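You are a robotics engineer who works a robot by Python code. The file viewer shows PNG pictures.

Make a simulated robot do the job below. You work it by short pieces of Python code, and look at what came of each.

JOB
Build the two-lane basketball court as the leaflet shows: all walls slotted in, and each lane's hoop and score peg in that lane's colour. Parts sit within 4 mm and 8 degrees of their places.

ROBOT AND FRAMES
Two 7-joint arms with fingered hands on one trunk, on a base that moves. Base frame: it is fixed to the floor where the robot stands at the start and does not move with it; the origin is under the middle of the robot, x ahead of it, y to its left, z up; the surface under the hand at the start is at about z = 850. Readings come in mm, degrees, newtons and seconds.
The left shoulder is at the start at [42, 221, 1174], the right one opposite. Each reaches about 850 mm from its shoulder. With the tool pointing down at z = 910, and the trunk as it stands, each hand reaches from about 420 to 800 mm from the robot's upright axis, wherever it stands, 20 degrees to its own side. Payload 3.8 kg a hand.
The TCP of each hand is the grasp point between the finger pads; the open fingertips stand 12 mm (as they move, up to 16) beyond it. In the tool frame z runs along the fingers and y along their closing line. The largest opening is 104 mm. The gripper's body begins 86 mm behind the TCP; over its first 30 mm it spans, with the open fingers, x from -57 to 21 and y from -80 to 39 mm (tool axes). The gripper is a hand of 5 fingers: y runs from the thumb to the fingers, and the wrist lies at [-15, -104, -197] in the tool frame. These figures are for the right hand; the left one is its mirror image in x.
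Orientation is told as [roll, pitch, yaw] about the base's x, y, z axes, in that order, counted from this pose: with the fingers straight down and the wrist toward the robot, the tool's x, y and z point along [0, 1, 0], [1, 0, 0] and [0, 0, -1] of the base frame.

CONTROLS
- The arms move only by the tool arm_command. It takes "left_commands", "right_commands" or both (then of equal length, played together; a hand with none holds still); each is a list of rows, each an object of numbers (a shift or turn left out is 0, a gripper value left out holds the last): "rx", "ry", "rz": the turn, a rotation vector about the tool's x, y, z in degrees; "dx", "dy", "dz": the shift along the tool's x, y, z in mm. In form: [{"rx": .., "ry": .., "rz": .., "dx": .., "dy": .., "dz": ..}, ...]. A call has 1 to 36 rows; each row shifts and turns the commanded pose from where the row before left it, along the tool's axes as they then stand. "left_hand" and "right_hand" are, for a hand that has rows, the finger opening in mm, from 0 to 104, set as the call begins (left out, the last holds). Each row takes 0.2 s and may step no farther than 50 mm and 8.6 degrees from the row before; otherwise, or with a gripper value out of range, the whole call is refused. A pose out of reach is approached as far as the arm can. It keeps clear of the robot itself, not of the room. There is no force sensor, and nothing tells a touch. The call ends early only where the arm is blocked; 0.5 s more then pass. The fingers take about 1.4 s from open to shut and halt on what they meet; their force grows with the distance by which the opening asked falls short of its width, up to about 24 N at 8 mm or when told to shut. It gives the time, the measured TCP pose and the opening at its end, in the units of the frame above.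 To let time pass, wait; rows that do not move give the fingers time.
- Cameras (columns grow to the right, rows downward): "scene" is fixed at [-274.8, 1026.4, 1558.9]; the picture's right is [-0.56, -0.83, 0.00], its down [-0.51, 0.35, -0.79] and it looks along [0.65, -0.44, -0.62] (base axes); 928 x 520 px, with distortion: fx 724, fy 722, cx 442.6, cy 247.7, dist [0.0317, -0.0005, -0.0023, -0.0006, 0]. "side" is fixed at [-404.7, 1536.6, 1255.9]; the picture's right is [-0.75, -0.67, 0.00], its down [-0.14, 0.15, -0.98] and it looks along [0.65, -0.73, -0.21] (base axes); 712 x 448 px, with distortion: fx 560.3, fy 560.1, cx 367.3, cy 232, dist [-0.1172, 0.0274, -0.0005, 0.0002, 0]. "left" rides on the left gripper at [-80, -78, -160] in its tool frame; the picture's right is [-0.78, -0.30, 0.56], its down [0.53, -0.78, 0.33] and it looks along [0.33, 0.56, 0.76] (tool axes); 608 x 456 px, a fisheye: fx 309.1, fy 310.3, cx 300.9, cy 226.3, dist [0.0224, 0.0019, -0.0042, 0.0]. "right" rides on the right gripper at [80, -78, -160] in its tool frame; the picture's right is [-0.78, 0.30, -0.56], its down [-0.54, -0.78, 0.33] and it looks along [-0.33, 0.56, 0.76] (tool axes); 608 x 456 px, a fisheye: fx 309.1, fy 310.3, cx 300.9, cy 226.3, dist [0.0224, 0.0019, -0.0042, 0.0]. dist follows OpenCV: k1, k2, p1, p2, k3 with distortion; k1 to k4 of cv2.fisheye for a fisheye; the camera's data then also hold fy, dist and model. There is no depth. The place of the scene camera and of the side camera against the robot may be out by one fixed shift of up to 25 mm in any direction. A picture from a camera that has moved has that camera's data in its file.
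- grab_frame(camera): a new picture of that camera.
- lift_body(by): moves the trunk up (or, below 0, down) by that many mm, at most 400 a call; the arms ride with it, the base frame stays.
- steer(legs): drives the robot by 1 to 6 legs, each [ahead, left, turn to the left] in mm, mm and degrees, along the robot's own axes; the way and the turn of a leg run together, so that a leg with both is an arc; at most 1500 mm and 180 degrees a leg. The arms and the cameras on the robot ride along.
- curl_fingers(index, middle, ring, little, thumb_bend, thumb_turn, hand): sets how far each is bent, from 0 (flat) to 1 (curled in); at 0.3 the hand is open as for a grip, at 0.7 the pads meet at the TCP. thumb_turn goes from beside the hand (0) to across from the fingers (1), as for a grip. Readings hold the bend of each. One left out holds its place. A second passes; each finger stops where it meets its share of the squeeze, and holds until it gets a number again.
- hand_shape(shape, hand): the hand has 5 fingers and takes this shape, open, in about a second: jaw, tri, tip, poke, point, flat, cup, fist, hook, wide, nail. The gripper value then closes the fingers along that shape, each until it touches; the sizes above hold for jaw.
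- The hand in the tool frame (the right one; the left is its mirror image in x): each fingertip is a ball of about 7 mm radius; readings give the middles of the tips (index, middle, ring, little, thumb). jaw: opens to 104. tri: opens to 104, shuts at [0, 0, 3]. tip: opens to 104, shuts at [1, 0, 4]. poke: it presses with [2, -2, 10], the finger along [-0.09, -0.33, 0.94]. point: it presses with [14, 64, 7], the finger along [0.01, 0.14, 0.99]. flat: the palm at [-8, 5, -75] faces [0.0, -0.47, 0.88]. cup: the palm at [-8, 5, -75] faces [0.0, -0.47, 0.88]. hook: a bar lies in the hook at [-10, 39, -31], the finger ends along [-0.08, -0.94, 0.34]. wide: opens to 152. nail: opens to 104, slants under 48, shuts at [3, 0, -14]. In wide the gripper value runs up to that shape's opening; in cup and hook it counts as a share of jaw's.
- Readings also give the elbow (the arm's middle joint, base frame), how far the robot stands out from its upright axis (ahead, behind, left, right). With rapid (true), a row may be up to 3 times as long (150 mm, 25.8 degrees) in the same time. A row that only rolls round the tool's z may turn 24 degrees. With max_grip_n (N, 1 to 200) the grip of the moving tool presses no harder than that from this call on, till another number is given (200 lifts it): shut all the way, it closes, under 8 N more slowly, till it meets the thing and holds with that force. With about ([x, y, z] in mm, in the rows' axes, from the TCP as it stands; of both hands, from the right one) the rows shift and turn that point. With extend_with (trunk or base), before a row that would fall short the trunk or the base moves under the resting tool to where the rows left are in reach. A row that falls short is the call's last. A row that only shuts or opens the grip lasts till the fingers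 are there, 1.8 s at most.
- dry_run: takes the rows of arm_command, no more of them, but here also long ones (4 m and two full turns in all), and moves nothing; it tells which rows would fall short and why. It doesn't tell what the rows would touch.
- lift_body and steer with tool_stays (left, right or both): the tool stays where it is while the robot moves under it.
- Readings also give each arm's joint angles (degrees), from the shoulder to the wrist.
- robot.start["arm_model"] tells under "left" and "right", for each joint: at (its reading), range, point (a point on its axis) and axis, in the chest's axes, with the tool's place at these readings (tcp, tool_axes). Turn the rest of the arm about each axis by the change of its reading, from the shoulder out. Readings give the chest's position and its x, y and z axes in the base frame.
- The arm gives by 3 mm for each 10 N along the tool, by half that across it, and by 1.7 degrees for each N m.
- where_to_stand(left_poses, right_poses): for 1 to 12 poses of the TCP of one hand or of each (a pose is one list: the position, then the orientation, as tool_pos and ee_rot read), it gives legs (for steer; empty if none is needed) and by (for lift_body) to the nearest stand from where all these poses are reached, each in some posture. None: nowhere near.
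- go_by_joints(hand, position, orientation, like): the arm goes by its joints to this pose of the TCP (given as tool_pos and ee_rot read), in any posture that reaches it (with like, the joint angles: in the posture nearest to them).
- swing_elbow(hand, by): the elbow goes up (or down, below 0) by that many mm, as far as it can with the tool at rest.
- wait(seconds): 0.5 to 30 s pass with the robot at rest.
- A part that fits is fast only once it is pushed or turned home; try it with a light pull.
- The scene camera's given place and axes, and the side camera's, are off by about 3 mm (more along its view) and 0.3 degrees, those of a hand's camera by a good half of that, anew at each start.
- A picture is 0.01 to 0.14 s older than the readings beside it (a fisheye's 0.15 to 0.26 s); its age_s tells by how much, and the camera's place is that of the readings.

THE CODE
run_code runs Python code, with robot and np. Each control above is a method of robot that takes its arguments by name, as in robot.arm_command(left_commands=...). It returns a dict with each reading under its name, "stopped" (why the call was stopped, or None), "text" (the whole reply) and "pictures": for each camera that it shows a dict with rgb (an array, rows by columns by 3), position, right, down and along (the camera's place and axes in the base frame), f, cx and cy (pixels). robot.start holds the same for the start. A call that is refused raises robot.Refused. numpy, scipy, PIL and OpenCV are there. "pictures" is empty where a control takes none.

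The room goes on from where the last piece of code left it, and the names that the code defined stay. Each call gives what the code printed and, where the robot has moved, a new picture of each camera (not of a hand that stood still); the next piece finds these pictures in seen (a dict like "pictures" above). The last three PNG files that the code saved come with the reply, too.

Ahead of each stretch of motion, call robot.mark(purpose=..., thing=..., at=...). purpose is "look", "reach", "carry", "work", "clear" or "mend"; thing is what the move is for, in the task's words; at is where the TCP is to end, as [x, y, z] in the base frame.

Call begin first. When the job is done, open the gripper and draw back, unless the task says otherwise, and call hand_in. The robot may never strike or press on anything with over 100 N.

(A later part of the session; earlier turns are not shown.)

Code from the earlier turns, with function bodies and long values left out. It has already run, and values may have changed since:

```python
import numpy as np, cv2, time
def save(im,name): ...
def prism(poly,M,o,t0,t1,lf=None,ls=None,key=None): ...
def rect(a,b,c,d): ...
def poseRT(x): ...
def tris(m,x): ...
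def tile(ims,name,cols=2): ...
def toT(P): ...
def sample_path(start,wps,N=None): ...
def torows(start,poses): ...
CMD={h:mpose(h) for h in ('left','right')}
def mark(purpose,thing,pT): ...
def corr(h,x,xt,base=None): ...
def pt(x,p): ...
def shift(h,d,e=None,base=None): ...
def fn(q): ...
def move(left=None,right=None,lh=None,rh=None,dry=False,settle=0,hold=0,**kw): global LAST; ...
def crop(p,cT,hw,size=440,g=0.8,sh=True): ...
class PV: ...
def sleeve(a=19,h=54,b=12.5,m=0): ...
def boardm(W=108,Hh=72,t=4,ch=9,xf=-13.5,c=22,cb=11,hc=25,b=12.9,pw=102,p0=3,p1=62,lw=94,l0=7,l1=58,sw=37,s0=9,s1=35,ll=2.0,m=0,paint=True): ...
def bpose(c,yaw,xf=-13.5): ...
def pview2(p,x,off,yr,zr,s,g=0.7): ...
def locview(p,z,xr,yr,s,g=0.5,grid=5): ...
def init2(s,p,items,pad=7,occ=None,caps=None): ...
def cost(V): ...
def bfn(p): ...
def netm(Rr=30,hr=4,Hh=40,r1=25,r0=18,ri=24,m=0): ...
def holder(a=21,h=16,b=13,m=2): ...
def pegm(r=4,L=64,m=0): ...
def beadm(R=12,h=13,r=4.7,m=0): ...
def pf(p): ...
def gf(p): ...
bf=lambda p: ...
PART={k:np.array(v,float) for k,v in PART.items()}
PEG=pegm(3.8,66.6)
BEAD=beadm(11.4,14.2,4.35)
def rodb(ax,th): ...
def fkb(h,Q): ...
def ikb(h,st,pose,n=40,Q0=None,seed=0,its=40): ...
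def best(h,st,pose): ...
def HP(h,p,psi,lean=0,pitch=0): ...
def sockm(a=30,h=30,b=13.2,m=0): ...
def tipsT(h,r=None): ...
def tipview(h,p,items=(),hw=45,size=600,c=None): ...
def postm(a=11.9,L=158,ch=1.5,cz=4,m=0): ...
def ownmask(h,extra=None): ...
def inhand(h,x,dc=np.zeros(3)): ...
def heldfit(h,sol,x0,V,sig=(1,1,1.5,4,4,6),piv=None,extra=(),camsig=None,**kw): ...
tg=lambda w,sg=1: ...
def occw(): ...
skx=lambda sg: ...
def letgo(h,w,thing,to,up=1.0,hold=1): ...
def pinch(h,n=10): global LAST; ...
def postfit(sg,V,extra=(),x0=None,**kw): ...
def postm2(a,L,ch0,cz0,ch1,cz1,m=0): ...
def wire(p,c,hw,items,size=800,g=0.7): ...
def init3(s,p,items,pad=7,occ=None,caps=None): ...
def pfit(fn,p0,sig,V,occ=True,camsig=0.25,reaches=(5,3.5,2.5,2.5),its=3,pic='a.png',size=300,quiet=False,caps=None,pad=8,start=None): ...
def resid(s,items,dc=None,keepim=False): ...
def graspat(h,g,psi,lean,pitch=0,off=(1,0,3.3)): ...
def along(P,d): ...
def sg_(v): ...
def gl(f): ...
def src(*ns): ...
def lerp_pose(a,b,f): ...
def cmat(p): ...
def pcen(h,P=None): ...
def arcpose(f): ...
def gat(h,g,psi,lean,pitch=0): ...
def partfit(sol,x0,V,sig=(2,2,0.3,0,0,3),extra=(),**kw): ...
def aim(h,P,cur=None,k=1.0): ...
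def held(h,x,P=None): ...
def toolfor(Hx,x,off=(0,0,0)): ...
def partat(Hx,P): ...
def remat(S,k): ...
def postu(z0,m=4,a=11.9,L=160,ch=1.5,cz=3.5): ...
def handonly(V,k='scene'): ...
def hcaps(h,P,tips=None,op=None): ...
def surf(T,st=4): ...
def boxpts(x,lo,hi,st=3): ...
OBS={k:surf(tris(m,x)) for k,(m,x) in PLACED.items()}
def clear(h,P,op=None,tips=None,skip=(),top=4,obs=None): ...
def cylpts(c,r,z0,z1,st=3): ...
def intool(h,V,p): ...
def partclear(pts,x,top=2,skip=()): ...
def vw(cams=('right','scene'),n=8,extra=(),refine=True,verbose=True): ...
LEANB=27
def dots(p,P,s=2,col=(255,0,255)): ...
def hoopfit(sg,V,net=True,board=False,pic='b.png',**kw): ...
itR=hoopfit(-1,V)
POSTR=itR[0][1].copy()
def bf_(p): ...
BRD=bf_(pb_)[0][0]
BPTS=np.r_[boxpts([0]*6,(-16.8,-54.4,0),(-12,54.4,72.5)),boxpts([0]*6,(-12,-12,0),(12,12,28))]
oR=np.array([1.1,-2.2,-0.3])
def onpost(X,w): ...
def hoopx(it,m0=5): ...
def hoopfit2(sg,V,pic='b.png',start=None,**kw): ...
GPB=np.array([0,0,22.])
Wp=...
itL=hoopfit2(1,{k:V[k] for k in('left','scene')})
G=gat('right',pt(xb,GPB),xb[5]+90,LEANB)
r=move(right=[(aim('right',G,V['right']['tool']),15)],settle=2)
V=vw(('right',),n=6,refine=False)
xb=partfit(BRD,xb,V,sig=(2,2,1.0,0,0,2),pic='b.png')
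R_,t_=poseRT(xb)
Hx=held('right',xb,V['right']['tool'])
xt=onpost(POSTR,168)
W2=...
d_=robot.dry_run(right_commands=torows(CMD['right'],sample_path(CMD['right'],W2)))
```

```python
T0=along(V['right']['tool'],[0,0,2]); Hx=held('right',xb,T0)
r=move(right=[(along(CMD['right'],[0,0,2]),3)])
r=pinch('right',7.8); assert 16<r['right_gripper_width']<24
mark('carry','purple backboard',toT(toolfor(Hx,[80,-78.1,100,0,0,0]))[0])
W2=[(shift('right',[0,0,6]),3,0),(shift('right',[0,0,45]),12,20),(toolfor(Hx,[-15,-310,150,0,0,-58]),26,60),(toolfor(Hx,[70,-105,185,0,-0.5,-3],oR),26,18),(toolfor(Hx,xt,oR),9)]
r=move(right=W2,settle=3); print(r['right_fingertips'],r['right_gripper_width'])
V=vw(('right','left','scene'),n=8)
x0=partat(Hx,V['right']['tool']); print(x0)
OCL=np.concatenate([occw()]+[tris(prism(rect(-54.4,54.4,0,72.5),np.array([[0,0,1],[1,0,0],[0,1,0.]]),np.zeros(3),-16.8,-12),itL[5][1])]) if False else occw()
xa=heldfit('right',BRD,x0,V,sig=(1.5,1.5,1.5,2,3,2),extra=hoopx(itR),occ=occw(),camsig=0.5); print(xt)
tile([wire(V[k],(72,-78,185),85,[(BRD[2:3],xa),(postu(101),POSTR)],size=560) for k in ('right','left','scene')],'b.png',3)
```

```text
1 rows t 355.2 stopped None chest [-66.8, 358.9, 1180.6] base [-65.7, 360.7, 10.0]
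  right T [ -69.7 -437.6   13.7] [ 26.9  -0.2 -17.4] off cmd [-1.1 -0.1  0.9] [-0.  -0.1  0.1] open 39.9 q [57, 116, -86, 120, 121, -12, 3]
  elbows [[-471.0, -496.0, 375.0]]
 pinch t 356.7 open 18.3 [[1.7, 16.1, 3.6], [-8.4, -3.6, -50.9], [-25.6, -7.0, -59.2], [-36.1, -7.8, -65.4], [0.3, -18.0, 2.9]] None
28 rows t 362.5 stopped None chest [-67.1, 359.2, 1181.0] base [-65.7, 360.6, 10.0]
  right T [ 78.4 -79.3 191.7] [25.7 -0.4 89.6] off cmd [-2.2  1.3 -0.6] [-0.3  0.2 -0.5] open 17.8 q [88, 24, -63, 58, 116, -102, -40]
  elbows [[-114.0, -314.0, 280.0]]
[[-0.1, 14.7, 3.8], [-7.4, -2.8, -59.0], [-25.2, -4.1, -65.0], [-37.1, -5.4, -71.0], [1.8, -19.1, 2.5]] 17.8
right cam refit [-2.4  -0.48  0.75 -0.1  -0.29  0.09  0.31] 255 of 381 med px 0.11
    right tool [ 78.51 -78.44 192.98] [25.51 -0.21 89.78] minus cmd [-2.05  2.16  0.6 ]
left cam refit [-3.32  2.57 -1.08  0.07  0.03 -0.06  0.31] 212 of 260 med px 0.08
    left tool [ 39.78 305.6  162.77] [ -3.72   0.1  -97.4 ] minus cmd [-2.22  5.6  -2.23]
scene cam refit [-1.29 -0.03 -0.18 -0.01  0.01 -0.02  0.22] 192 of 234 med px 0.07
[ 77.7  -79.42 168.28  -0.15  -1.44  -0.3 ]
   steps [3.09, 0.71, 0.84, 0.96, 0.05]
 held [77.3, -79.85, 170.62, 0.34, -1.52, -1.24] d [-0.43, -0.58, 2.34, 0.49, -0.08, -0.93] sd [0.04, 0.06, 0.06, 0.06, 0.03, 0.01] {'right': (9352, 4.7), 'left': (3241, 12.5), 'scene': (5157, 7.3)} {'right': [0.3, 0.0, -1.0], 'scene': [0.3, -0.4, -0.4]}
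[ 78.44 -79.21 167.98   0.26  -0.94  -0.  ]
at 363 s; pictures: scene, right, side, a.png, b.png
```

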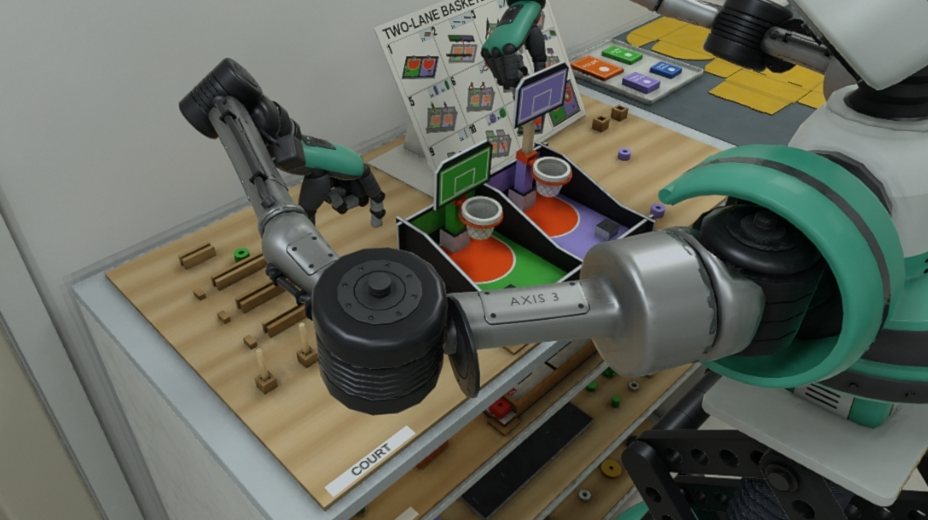

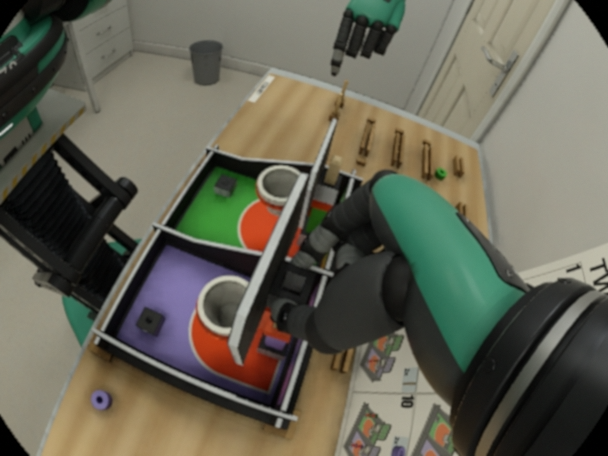

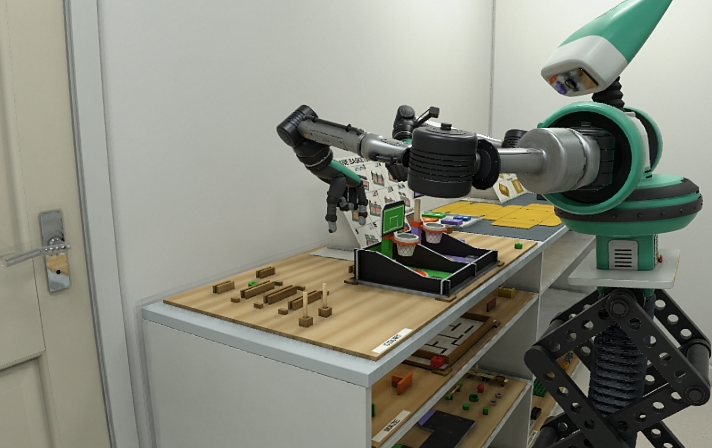

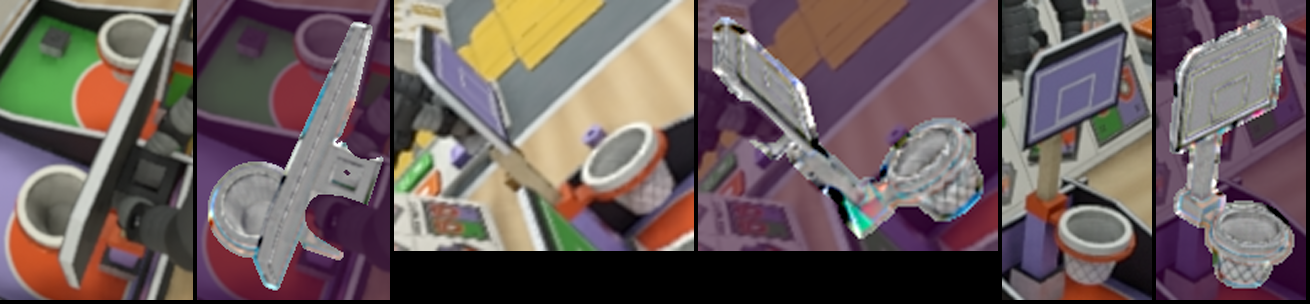

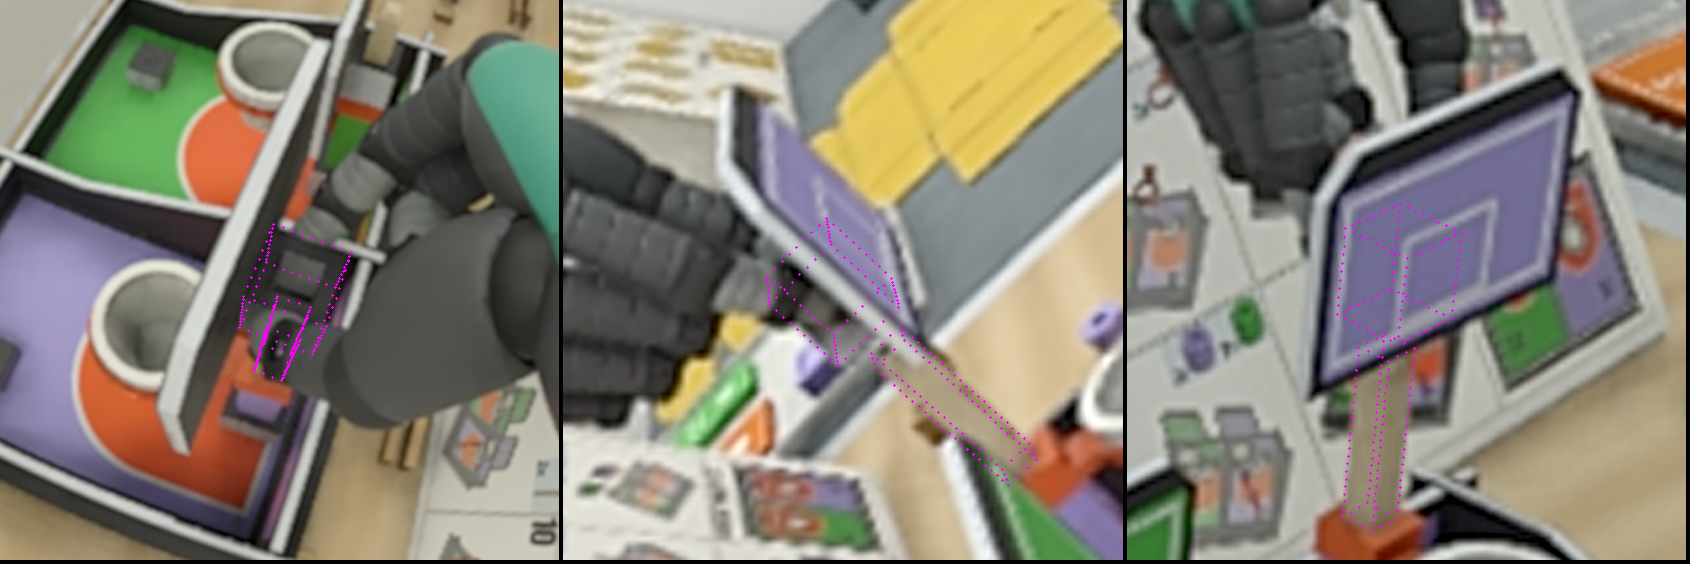

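```python
xt=onpost(POSTR,162.8)+[0.2,0,0,0,0,0]
r=move(right=[(corr('right',xa,xt),3)],settle=3); print(r['right_fingertips'],r['right_gripper_width'])
V=vw(('right','left','scene'),n=8)
xa=heldfit('right',BRD,xt,V,sig=(1.5,1.5,1.5,2,2,2),extra=hoopx(itR),occ=occw(),camsig=0.5); print(xt)
xa2=heldfit('right',BRD,xt,{k:V[k] for k in('right','scene')},sig=(1.5,1.5,1.5,2,2,2),extra=hoopx(itR),occ=occw(),camsig=0.5,pic=None)
```

```text
7 rows t 364.0 stopped None chest [-67.1, 359.2, 1181.0] base [-65.7, 360.7, 10.0]
  right T [ 81.  -78.2 184.6] [26.6 -0.3 91. ] off cmd [-1.2  1.7  0.1] [ 0.   0.3 -0.3] open 17.8 q [88, 22, -63, 55, 116, -103, -42]
  elbows [[-111.0, -309.0, 280.0]]
[[-0.1, 14.7, 3.8], [-7.4, -2.8, -59.0], [-25.2, -4.1, -65.0], [-37.1, -5.4, -71.0], [1.8, -19.1, 2.5]] 17.8
right cam refit [-2.21  0.64  2.27 -0.1  -0.28 -0.01  0.28] 248 of 375 med px 0.11
    right tool [ 80.64 -78.13 185.46] [26.39 -0.28 91.05] minus cmd [-1.58  1.71  0.96]
left cam refit [-3.36  2.75 -1.01  0.07  0.03 -0.06  0.31] 210 of 260 med px 0.08
    left tool [ 39.77 305.78 162.85] [ -3.72   0.09 -97.4 ] minus cmd [-2.23  5.78 -2.15]
scene cam refit [-1.27 -0.07 -0.19 -0.01  0.01 -0.02  0.22] 192 of 234 med px 0.07
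   steps [0.8, 0.35, 0.15, 0.03]
 held [78.94, -79.36, 163.14, 0.46, -0.65, 0.0] d [0.31, -0.24, 0.37, 0.21, 0.29, 0.01] sd [0.05, 0.06, 0.06, 0.06, 0.03, 0.01] {'right': (9534, 4.4), 'left': (3113, 12.4), 'scene': (5038, 7.2)} {'right': [0.1, 0.1, -0.8], 'scene': [0.5, -0.5, -0.5]}
[ 78.73 -79.19 162.78   0.26  -0.94  -0.  ]
   steps [0.86, 0.37, 0.1, 0.04]
 held [78.9, -79.4, 163.2, 0.45, -0.65, 0.02] d [0.26, -0.27, 0.42, 0.19, 0.29, 0.02] sd [0.05, 0.06, 0.07, 0.06, 0.03, 0.01] {'right': (9560, 4.4), 'scene': (5035, 7.2)} {'right': [0.0, 0.1, -0.9], 'scene': [0.5, -0.5, -0.5]}
at 364 s; pictures: scene, right, side, a.png
```

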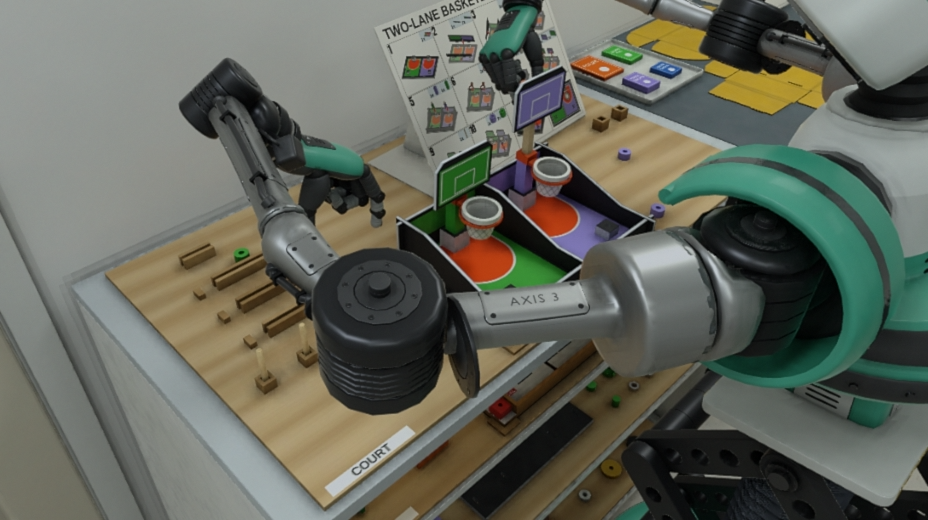

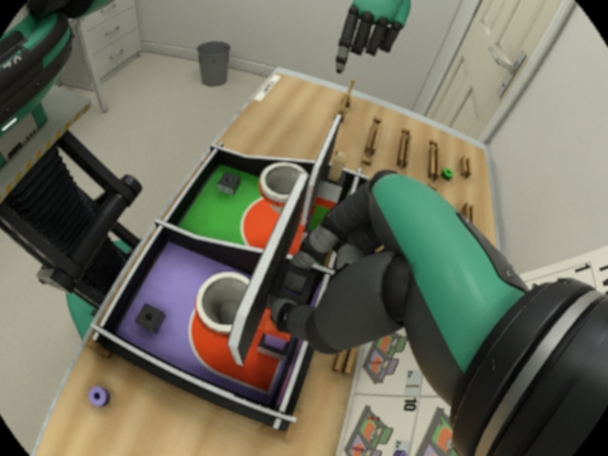

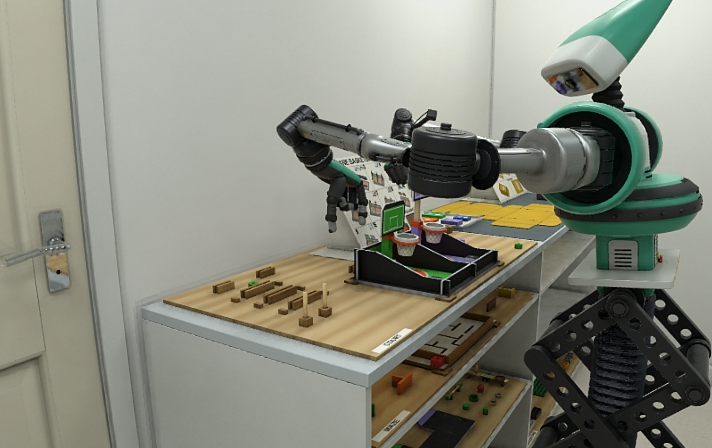

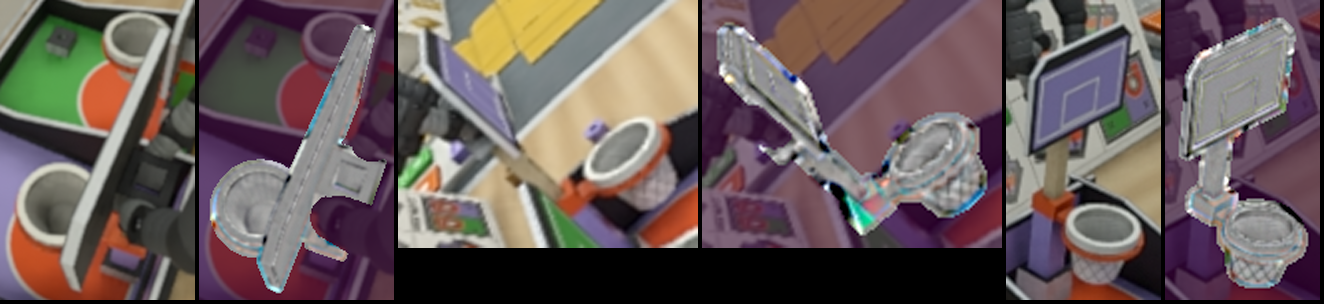

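```python
r=move(right=[(shift('right',[-0.1,0.2,-9]),2.5)],settle=2); print(r['right_fingertips'],r['right_gripper_width'])
V=vw(('right','left','scene'),n=8)
xa=heldfit('right',BRD,onpost(POSTR,154.2),V,sig=(1.5,1.5,3,2,2,2),extra=hoopx(itR),occ=occw(),camsig=0.5)
R_,t_=poseRT(xa); print('pinch centre in board',R_.T@(pcen('right',V['right']['tool'])-t_))
```

```text
7 rows t 365.5 stopped None chest [-68.1, 359.4, 1179.5] base [-65.7, 360.7, 10.0]
  right T [ 80.7 -78.1 176.2] [26.6 -0.3 90.9] off cmd [-1.4  1.5  0.7] [ 0.   0.3 -0.4] open 17.3 q [88, 23, -65, 55, 117, -102, -43]
  elbows [[-112.0, -312.0, 282.0]]
[[0.2, 15.2, 3.6], [-7.4, -2.8, -59.0], [-25.2, -4.1, -65.0], [-37.1, -5.4, -71.0], [-1.1, -19.2, 2.8]] 17.3
right cam refit [-1.61 -0.16  1.15 -0.16 -0.34 -0.06  0.29] 245 of 389 med px 0.11
    right tool [ 80.94 -77.38 176.99] [26.34 -0.23 91.06] minus cmd [-1.18  2.26  1.49]
left cam refit [-2.99  2.7  -1.23  0.05  0.05 -0.06  0.3 ] 214 of 260 med px 0.08
    left tool [ 39.92 305.65 162.74] [ -3.72   0.08 -97.41] minus cmd [-2.08  5.65 -2.26]
scene cam refit [-1.29 -0.03 -0.19 -0.01  0.   -0.02  0.22] 195 of 234 med px 0.07
   steps [2.65, 1.34, 1.29, 1.58, 0.78, 0.13]
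 held [79.15, -78.83, 153.4, 1.11, -0.88, 3.78] d [0.45, 0.06, -0.77, 0.85, 0.05, 3.79] sd [0.05, 0.07, 0.07, 0.07, 0.03, 0.01] {'right': (9473, 4.4), 'left': (2868, 13.6), 'scene': (4705, 7.5)} {'right': [-0.3, -0.7, -0.9], 'left': [-0.7, -0.2, -0.5], 'scene': [-0.4, -0.4, -0.8]}
pinch centre in board [ 1.09 -0.21 20.51]
at 366 s; pictures: scene, right, side, a.png
```

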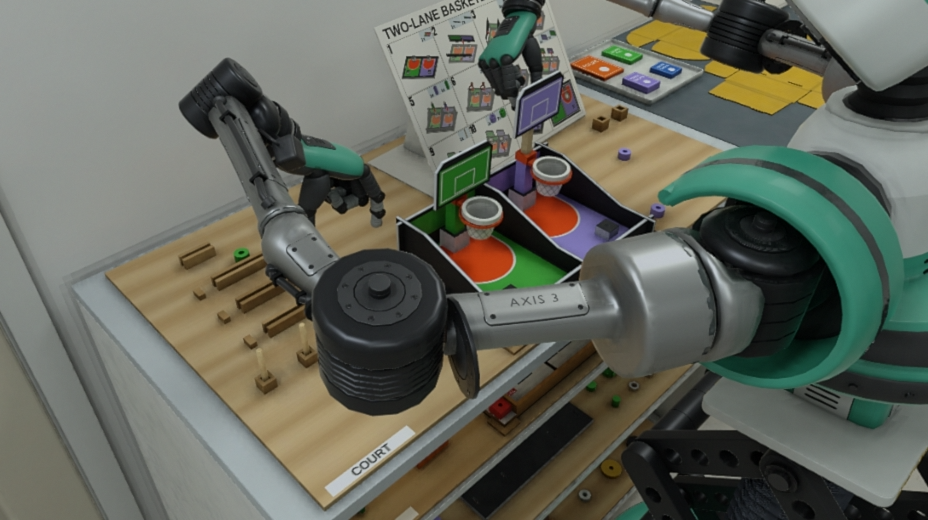

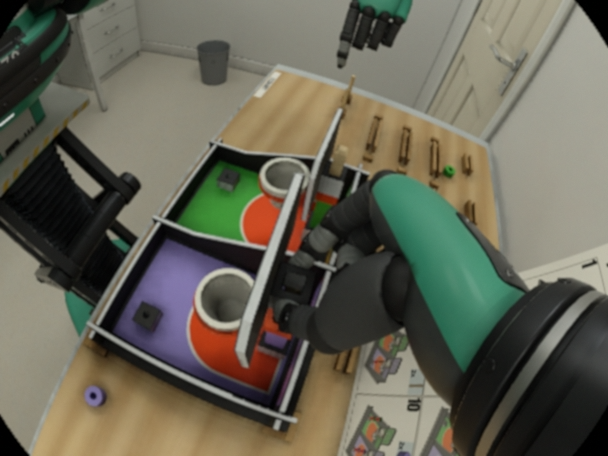

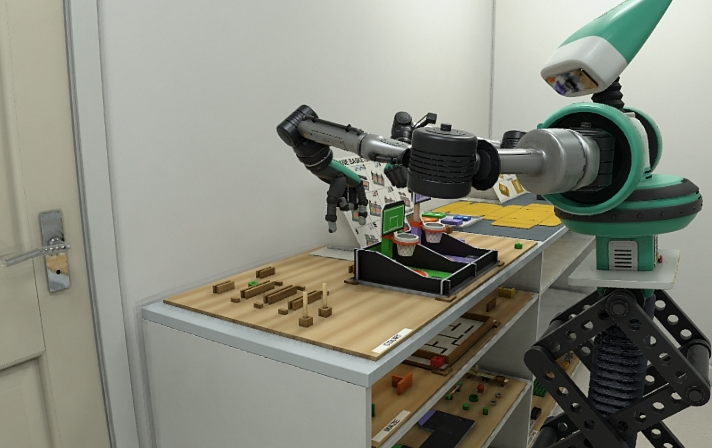

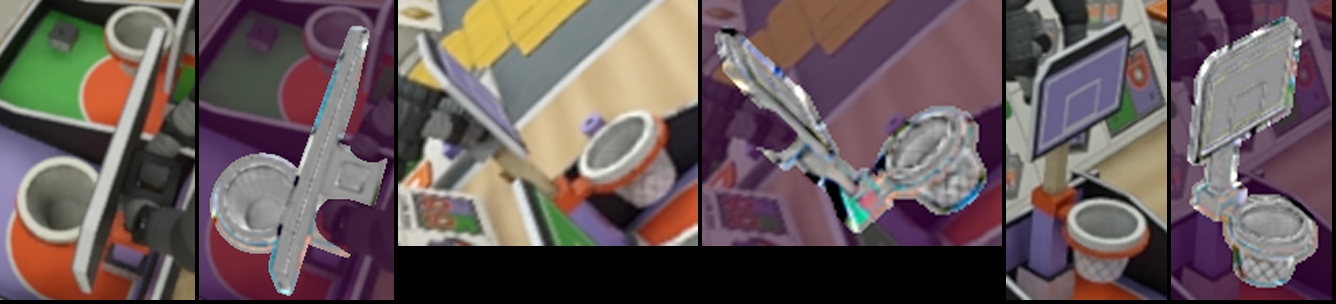

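```python
xa_=xa*[1,1,1,.5,1,.7]; x3=np.array([80.6,-78.2,100.0,0,0,0]); mark('work','purple backboard',toT(corr('right',xa_,x3))[0])
r=move(right=[(corr('right',xa_,[79.4,-78.6,138,0,-0.7,0]),5,4),(corr('right',xa_,[80.4,-78.3,108,0,-0.2,0]),10,3),(corr('right',xa_,x3),4)],settle=2); print(r['right_fingertips'],r['right_gripper_width'])
V=vw(('right','left','scene'),n=8)
itR=hoopfit2(-1,{k:V[k] for k in('right','scene')})
```

```text
11 rows t 367.9 stopped None chest [-68.1, 359.4, 1179.5] base [-65.7, 360.6, 10.0]
  right T [ 83.8 -77.5 121.9] [27.5  0.3 88.7] off cmd [-0.1  1.4 -0.1] [0.  0.3 0. ] open 17.4 q [83, 23, -66, 55, 114, -98, -45]
  elbows [[-115.0, -312.0, 256.0]]
[[0.2, 15.2, 3.6], [-7.4, -2.8, -59.0], [-25.2, -4.1, -65.0], [-37.1, -5.4, -71.0], [1.0, -19.0, 3.0]] 17.4
right cam refit [-2.54  0.37  0.51  0.3  -0.42 -0.03  0.24] 239 of 405 med px 0.08
    right tool [ 83.   -76.75 122.88] [26.96  0.11 88.83] minus cmd [-0.87  2.18  0.82]
left cam refit [-3.23  2.73 -0.97  0.07  0.05 -0.08  0.32] 211 of 260 med px 0.09
    left tool [ 39.75 305.75 162.88] [ -3.73   0.09 -97.41] minus cmd [-2.25  5.75 -2.12]
scene cam refit [-1.41  0.02 -0.16 -0.01  0.   -0.02  0.21] 197 of 234 med px 0.07
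   steps [2.89, 0.54, 0.42, 0.2, 0.14]
 post roll,pitch [-0.36 -0.49] top [ 80.  -77.4 160. ] 
 ring [ 80.7 -77.8  86.5  -0.3  -0.9  -0.9] centre [ 28.2 -77.   90.1] 
 net [ 28.8 -76.6  55.7  -0.3  -0.9  -0.9] 
 board [ 80.4 -77.7 101.5  -0.2  -0.3  -1.4] {'right': [-0.2, 0.6, 0.0], 'scene': [0.4, -0.0, -0.1]}
at 368 s; pictures: scene, right, side, b.png
```

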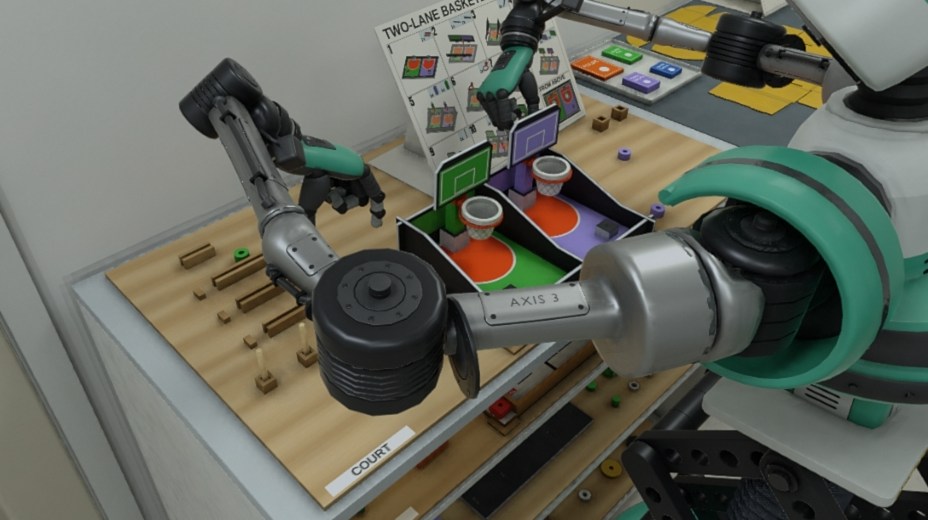

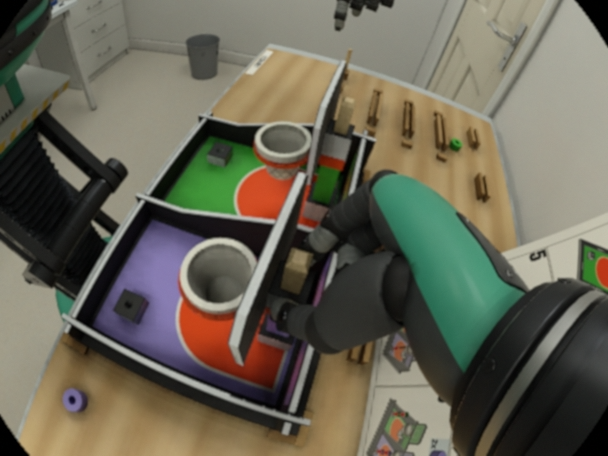

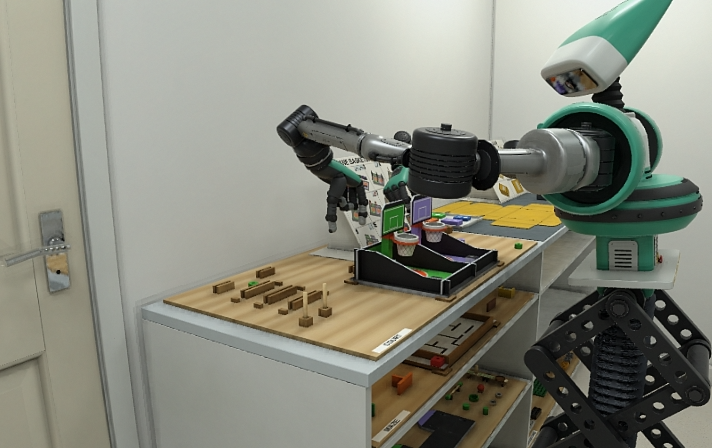

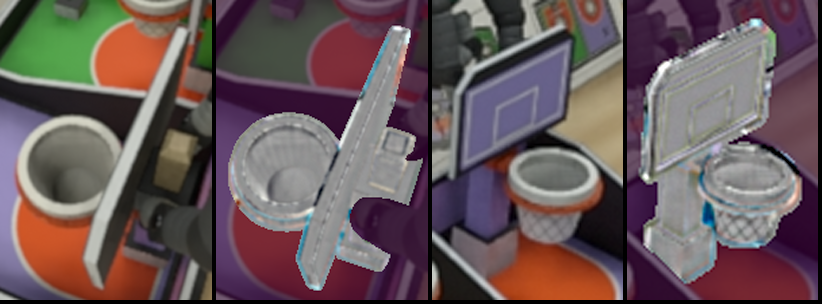

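```python
OBS['brdR']=pt([80.2,-78.1,101.5,0,-2,0],BPTS); OBS['brdL']=pt([80.1,78.1,101.8,0,-2.4,0],BPTS)
print([(np.round(g_[3].min(0),1).tolist(),np.round(g_[3].max(0),1).tolist(), None if h_ is None else np.round(h_[3].max(0),1).tolist()) for S_ in(PEG,BEAD) for g_,h_,_,_ in S_])
tipsC={'left':[[0,16,4],[9,-3,-57],[25,-5,-64],[37,-6,-69],[0,-17,3]],'right':[[0,16,4],[-8,-3,-57],[-25,-5,-64],[-37,-6,-69],[0,-17,3]]}
for h,c in (('right',(-65.2,-112.2)),('right',(-65.2,112.2)),('left',(-65.2,112.2))):
  s_=1 if h=='right' else -1
  for lean in (0,8):
    for psi in (105,120,135,150):
        P_=gat(h,(c[0],c[1],26),s_*psi,lean); b_=best(h,(-427,1),P_); P2=gat(h,(c[0],c[1],90),s_*psi,lean); b2=best(h,(-427,1),P2)
        print(h,c[1],lean,psi,None if b_ is None else round(b_[0]),None if b2 is None else round(b2[0]),clear(h,P_,op=32,top=2,skip=('sock',)),clear(h,P2,op=20,top=1,skip=('sock',)))
for h,k in(('right','pb1'),('right','pb2'),('right','gb1'),('left','gb2')):
  s_=1 if h=='right' else -1
  for lean in (0,8):
    print(k,lean,[(psi,(lambda b_:None if b_ is None else round(b_[0]))(best(h,(-427,1),gat(h,(PART[k][0],PART[k][1],0.3),s_*psi,lean))),clear(h,gat(h,(PART[k][0],PART[k][1],0.3),s_*psi,lean),op=40,top=1,skip=(k,))[0][0]) for psi in (0,30,60,90,120)])
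```

```text
[([-4.0, -4.0, 1.0], [4.0, 4.0, 65.6], None), ([-3.1, -3.1, 0.0], [3.1, 3.1, 66.6], None), ([-11.9, -11.9, 0.0], [11.9, 11.9, 14.2], [4.5, 4.5, 15.2])]
right -112.2 0 105 26 24 [(6.4, 'sw3', 'th2'), (11.6, 'ringR', 'lit1')] [(38.4, 'netR', 'lit1')]
right -112.2 0 120 32 30 [(8.5, 'sw3', 'th2'), (17.2, 'fw', 'idx2')] [(45.2, 'netR', 'lit1')]
right -112.2 0 135 37 34 [(12.2, 'fw', 'idx2'), (12.4, 'sw3', 'th2')] [(51.5, 'ringR', 'th2')]
right -112.2 0 150 31 26 [(8.4, 'fw', 'idx2'), (15.4, 'brdR', 'wrist')] [(46.7, 'ringR', 'th2')]
right -112.2 8 105 33 31 [(1.8, 'ringR', 'lit1'), (4.5, 'netR', 'lit1')] [(29.6, 'netR', 'lit1')]
right -112.2 8 120 38 36 [(9.1, 'sw3', 'th2'), (11.9, 'ringR', 'lit3')] [(37.1, 'netR', 'lit1')]
right -112.2 8 135 34 29 [(7.5, 'brdR', 'wrist'), (12.7, 'fw', 'idx2')] [(47.6, 'ringR', 'lit1')]
right -112.2 8 150 27 22 [(2.6, 'brdR', 'wrist'), (8.8, 'fw', 'idx2')] [(45.1, 'ringR', 'th2')]
right 112.2 0 105 43 41 [(6.7, 'sw1', 'idx2'), (23.1, 'fw', 'idx2')] [(48.3, 'ringL', 'th2')]
right 112.2 0 120 41 41 [(9.3, 'sw1', 'idx2'), (17.2, 'fw', 'idx2')] [(43.8, 'ringL', 'th2')]
right 112.2 0 135 36 37 [(12.1, 'fw', 'idx2'), (13.3, 'sw1', 'idx2')] [(40.2, 'ringL', 'th2')]
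right 112.2 0 150 30 31 [(8.4, 'fw', 'idx2'), (14.0, 'brdL', 'wrist')] [(38.2, 'ringL', 'th2')]
right 112.2 8 105 42 43 [(6.4, 'sw1', 'idx2'), (21.8, 'ringL', 'lit3')] [(46.8, 'ringL', 'th2')]
right 112.2 8 120 37 37 [(8.8, 'sw1', 'idx2'), (14.9, 'brdL', 'wrist')] [(42.2, 'ringL', 'th2')]
right 112.2 8 135 31 31 [(5.9, 'brdL', 'wrist'), (12.6, 'sw1', 'idx2')] [(39.1, 'ringL', 'th2')]
right 112.2 8 150 24 25 [(2.1, 'brdL', 'wrist'), (8.8, 'fw', 'idx2')] [(37.7, 'ringL', 'th2')]
left 112.2 0 105 26 24 [(6.3, 'sw1', 'th2'), (11.7, 'ringL', 'lit1')] [(38.4, 'netL', 'lit1')]
left 112.2 0 120 32 30 [(8.4, 'sw1', 'th2'), (17.2, 'fw', 'idx2')] [(45.2, 'netL', 'lit1')]
left 112.2 0 135 37 35 [(12.2, 'fw', 'idx2'), (12.3, 'sw1', 'th2')] [(49.4, 'netL', 'lit2')]
left 112.2 0 150 31 26 [(8.4, 'fw', 'idx2'), (14.9, 'brdL', 'wrist')] [(46.8, 'ringL', 'th2')]
left 112.2 8 105 32 31 [(1.8, 'ringL', 'lit1'), (4.3, 'netL', 'lit1')] [(29.6, 'netL', 'lit1')]
left 112.2 8 120 38 36 [(9.0, 'sw1', 'th2'), (12.1, 'ringL', 'lit1')] [(37.1, 'netL', 'lit1')]
left 112.2 8 135 35 30 [(7.0, 'brdL', 'wrist'), (12.7, 'fw', 'idx2')] [(41.8, 'netL', 'lit2')]
left 112.2 8 150 27 22 [(2.1, 'brdL', 'wrist'), (8.8, 'fw', 'idx2')] [(45.1, 'ringL', 'th2')]
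pb1 0 [(0, None, 48.5), (30, 1, 37.2), (60, 11, 26.6), (90, 22, 19.6), (120, 31, 18.3)]
pb1 8 [(0, None, 48.8), (30, 5, 41.9), (60, 17, 29.4), (90, 28, 23.1), (120, 36, 12.2)]
pb2 0 [(0, 28, 53.3), (30, 37, 44.4), (60, 51, 52.5), (90, 41, 70.7), (120, 23, 59.7)]
pb2 8 [(0, 31, 50.1), (30, 43, 36.7), (60, 50, 44.4), (90, 34, 63.0), (120, 16, 54.8)]
gb1 0 [(0, 2, 118.7), (30, 12, 103.2), (60, 23, 93.6), (90, 33, 94.1), (120, 30, 84.7)]
gb1 8 [(0, 6, 119.9), (30, 18, 106.2), (60, 29, 95.6), (90, 38, 93.2), (120, 25, 79.5)]
gb2 0 [(0, 45, 132.0), (30, None, 149.5), (60, None, 143.8), (90, None, 166.5), (120, None, 190.7)]
gb2 8 [(0, 41, 150.8), (30, None, 167.7), (60, None, 164.3), (90, None, 191.2), (120, None, 192.3)]
at 368 s; pictures: none, as the robot has not moved
```

```python
LEAND=4
PKR=gat('right',(58+1,-336.3-1.5,45),80,LEAND)
Wp=[(along(CMD['right'],[0,0,-92]),22,20),(HP('right',(85,-260,175),84,15),40,50),(PKR,30)]
print([clear('right',P_,op=42,top=1)[0] for P_ in sample_path(CMD['right'],Wp)])
d_=robot.dry_run(right_commands=torows(CMD['right'],sample_path(CMD['right'],Wp))); print(d_['text'][:120])
assert 'every row is in reach' in d_['text']
letgo('right',40,'purple backboard',toT(PKR)[0],up=-0.3,hold=1)
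Wp[0]=(along(CMD['right'],[0,0,-92]),22,20)
r=move(right=Wp,settle=2)
V=vw(('right','left','scene'),n=8)
itR=hoopfit2(-1,V)
xg1=partfit(PEG,PART['G1'],{k:V[k] for k in('left','scene')},sig=(1.5,1.5,1,3,3,0),extra=[(holder(m=2),PART['G1'])],pic='a.png'); print(pt(xg1,[0,0,57]))
```

```text
[(5.6, 'brdR', 'idx2'), (14.2, 'brdR', 'idx2'), (22.2, 'postR', 'th2'), (36.1, 'postR', 'idx2'), (41.6, 'postR', 'idx2'), (38.3, 'postR', 'idx2'), (33.2, 'brdR', 'idx2'), (49.3, 'brdR', 'idx2'), (76.0, 'brdR', 'idx2'), (95.0, 'brdR', 'idx1'), (100.4, 'bw', 'idx2'), (89.8, 'pb2', 'th2'), (65.9, 'pb2', 'th2'), (43.3, 'pb2', 'th2'), (33.4, 'pb2', 'idx2')]
every row is in reach
right fingertips at the last pose, as now bent (base frame): [[469.0, 126.0, 914.0], [483.0, 109.0
2 rows t 370.0 stopped None chest [-68.0, 359.3, 1179.5] base [-65.7, 360.7, 10.0]
  right T [ 83.4 -78.2 120.8] [27.4  0.3 88.8] off cmd [-0.5  0.8 -0.9] [-0.1  0.3  0.1] open 37.7 q [83, 23, -66, 56, 114, -98, -45]
  elbows [[-114.0, -315.0, 254.0]]
  tips [[0.7, 27.2, 4.8], [-8.6, -3.8, -46.9], [-24.8, -6.7, -54.8], [-36.4, -7.9, -61.5], [0.3, -28.9, 3.4]]
17 rows t 373.6 stopped None chest [-68.1, 359.4, 1179.8] base [-65.7, 360.7, 10.0]
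  right T [  58.  -335.8   47.6] [ 4.1  0.2 79.8] off cmd [-1.5  2.1 -0.7] [ 0.1  0.2 -0.2] open 37.7 q [67, 66, -60, 80, 114, -81, -70]
  elbows [[-261.0, -478.0, 248.0]]
right cam refit [ 0.27  0.31 -0.45 -0.06 -0.02  0.21  0.51] 116 of 180 med px 0.09
    right tool [  58.07 -336.08   48.65] [ 3.99  0.3  80.16] minus cmd [-1.45  1.81  0.28]
left cam refit [-3.34  2.49 -0.91  0.07  0.02 -0.06  0.3 ] 208 of 260 med px 0.09
    left tool [ 39.69 305.54 162.96] [ -3.7    0.09 -97.4 ] minus cmd [-2.31  5.54 -2.04]
scene cam refit [-1.25 -0.07 -0.19 -0.01  0.01 -0.02  0.22] 191 of 234 med px 0.07
   steps [2.95, 1.52, 1.11, 0.75, 0.31, 0.35, 0.27]
 post roll,pitch [ 0.17 -0.73] top [ 78.9 -78.8 160. ] 
 ring [ 80.2 -78.6  86.7   0.2  -4.   -0.9] centre [ 27.6 -77.7  87.5] 
 net [ 30.7 -76.8  52.8   0.2  -4.   -0.9] 
 board [ 79.9 -78.7 101.4  -0.1  -2.   -0.1] {'right': [0.5, -0.3, 0.3]}
   steps [1.37, 0.99, 0.61, 0.15]
 part [47.08, 380.14, -10.1, 0.63, 0.13, 0.0] sd [0.79, 0.41, 0.97, 0.44, 0.74, 0.0] {'left': (774, 10.8)} {}
[ 47.21 379.5   46.89]
at 374 s; pictures: scene, right, side, b.png, a.png
```

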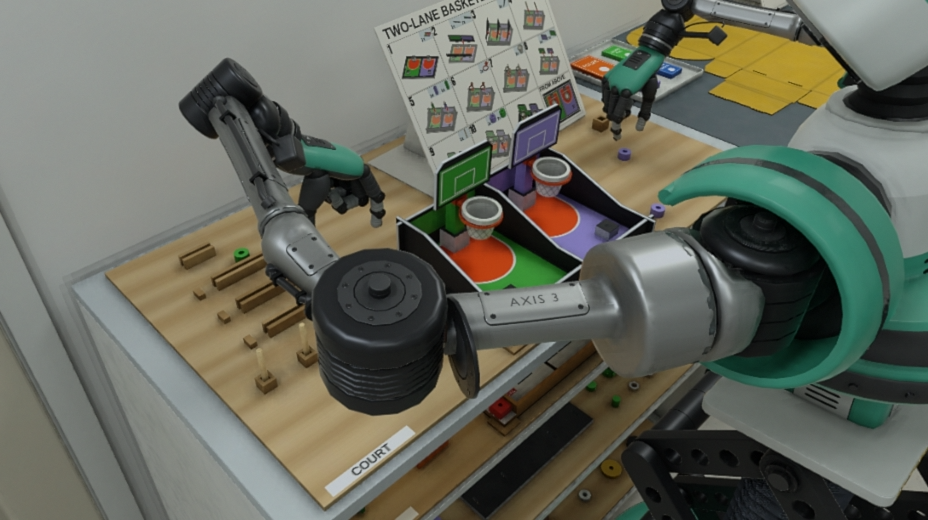

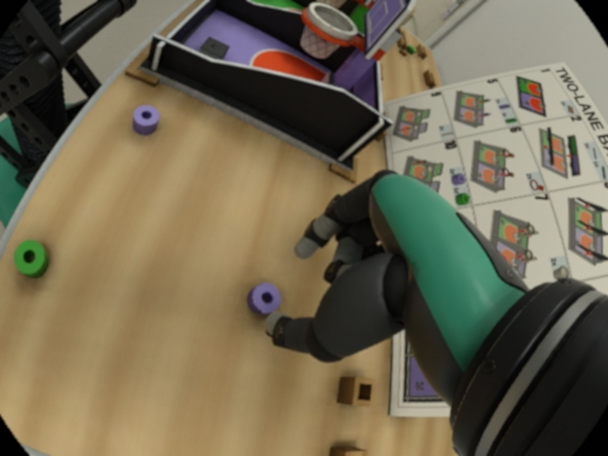

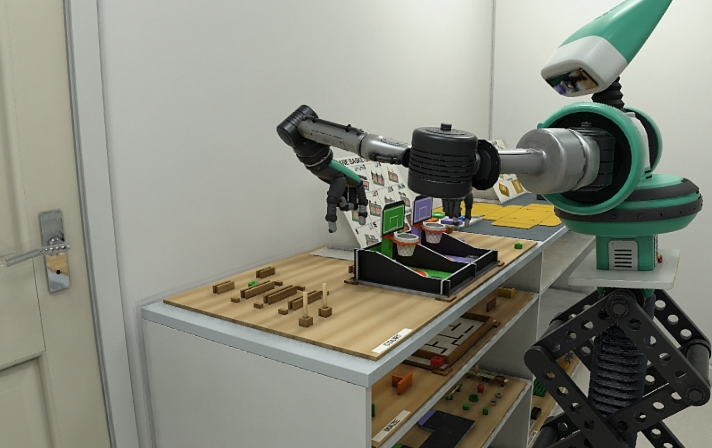

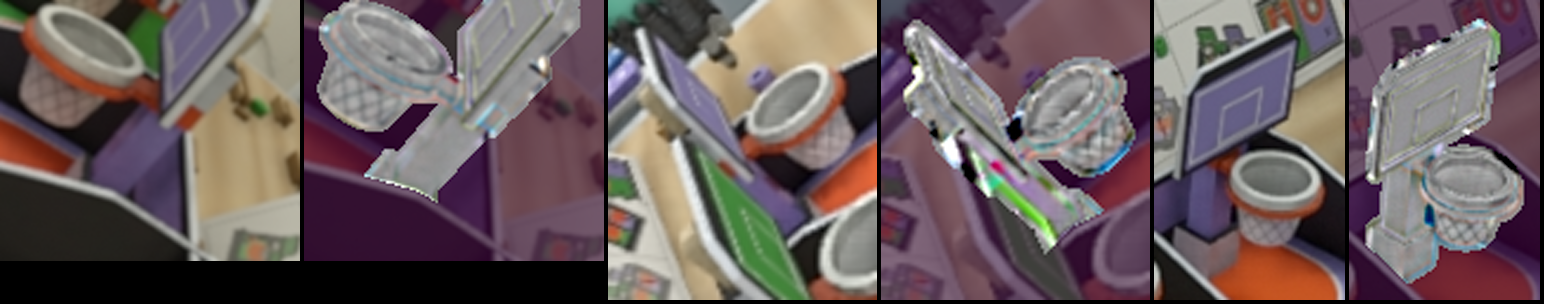

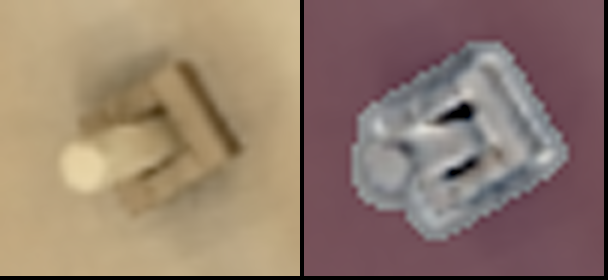

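```python
oL=np.array([2.1,-5,2.2])
G=gat('left',np.array([47.3,379.6,47.5])+oL,-110,LEAND); b_=best('left',(-427,1),G); print(b_[0],clear('left',G,op=24,skip=('G1',)))
mark('reach','first score peg',toT(G)[0])
r=move(left=[(shift('left',[0,-4,48],base=G),30,8),(shift('left',[0,0,30],base=G),14)],lh=24,settle=3); print(r['left_fingertips'])
V=vw(('left','scene','side'),n=10)
xg1=partfit(PEG,[47.3,379.6,-10,0,0,0],{k:V[k] for k in('left',)},sig=(1.5,1.5,1,3,3,0),extra=[(holder(b=9,m=2),[47.3,379.6,-10,0,0,0])],size=400); print(pt(xg1,[0,0,57]))
tile([wire(V[k],(47,380,30),50,[(PEG,xg1)],size=500) for k in('left','scene','side')],'b.png',3)
```

```text
18.231247097186298 [(33.1, 'G2', 'th2'), (158.2, 'bw', 'lit1'), (168.1, 'sw1', 'lit1'), (192.6, 'brdL', 'ring1')]
9 rows t 375.5 stopped None chest [-68.0, 359.3, 1179.8] base [-65.7, 360.7, 10.0]
  left T [ 50.3 377.2  79.4] [  -3.8   -0.1 -109.8] off cmd [ 0.4  2.8 -3.6] [ 0.2 -0.1  0.2] open 24.8 q [89, 60, -83, 64, 122, -101, -102]
  elbows [[-218.0, 456.0, 287.0]]
[[-0.2, 19.1, 3.5], [9.5, -4.7, -47.2], [24.9, -7.9, -55.0], [35.5, -8.9, -61.9], [-0.1, -19.3, 3.1]]
left cam refit [-3.11  1.74 -0.66  0.09 -0.02 -0.03  0.37] 142 of 158 med px 0.09
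    left tool [ 47.62 378.67  79.64] [  -3.79   -0.   -109.91] minus cmd [-2.28  4.26 -3.44]
scene cam refit [-1.23 -0.1  -0.2  -0.01  0.01 -0.02  0.22] 191 of 234 med px 0.06
   steps [1.22, 1.27, 1.54, 0.26, 0.89, 0.27, 0.42]
 part [47.12, 378.66, -9.96, 0.58, -0.56, 0.0] sd [0.5, 1.04, 0.92, 0.96, 0.56, 0.0] {'left': (1446, 7.7)} {}
[ 46.57 378.08  47.03]
at 376 s; pictures: scene, left, side, a.png, b.png
```

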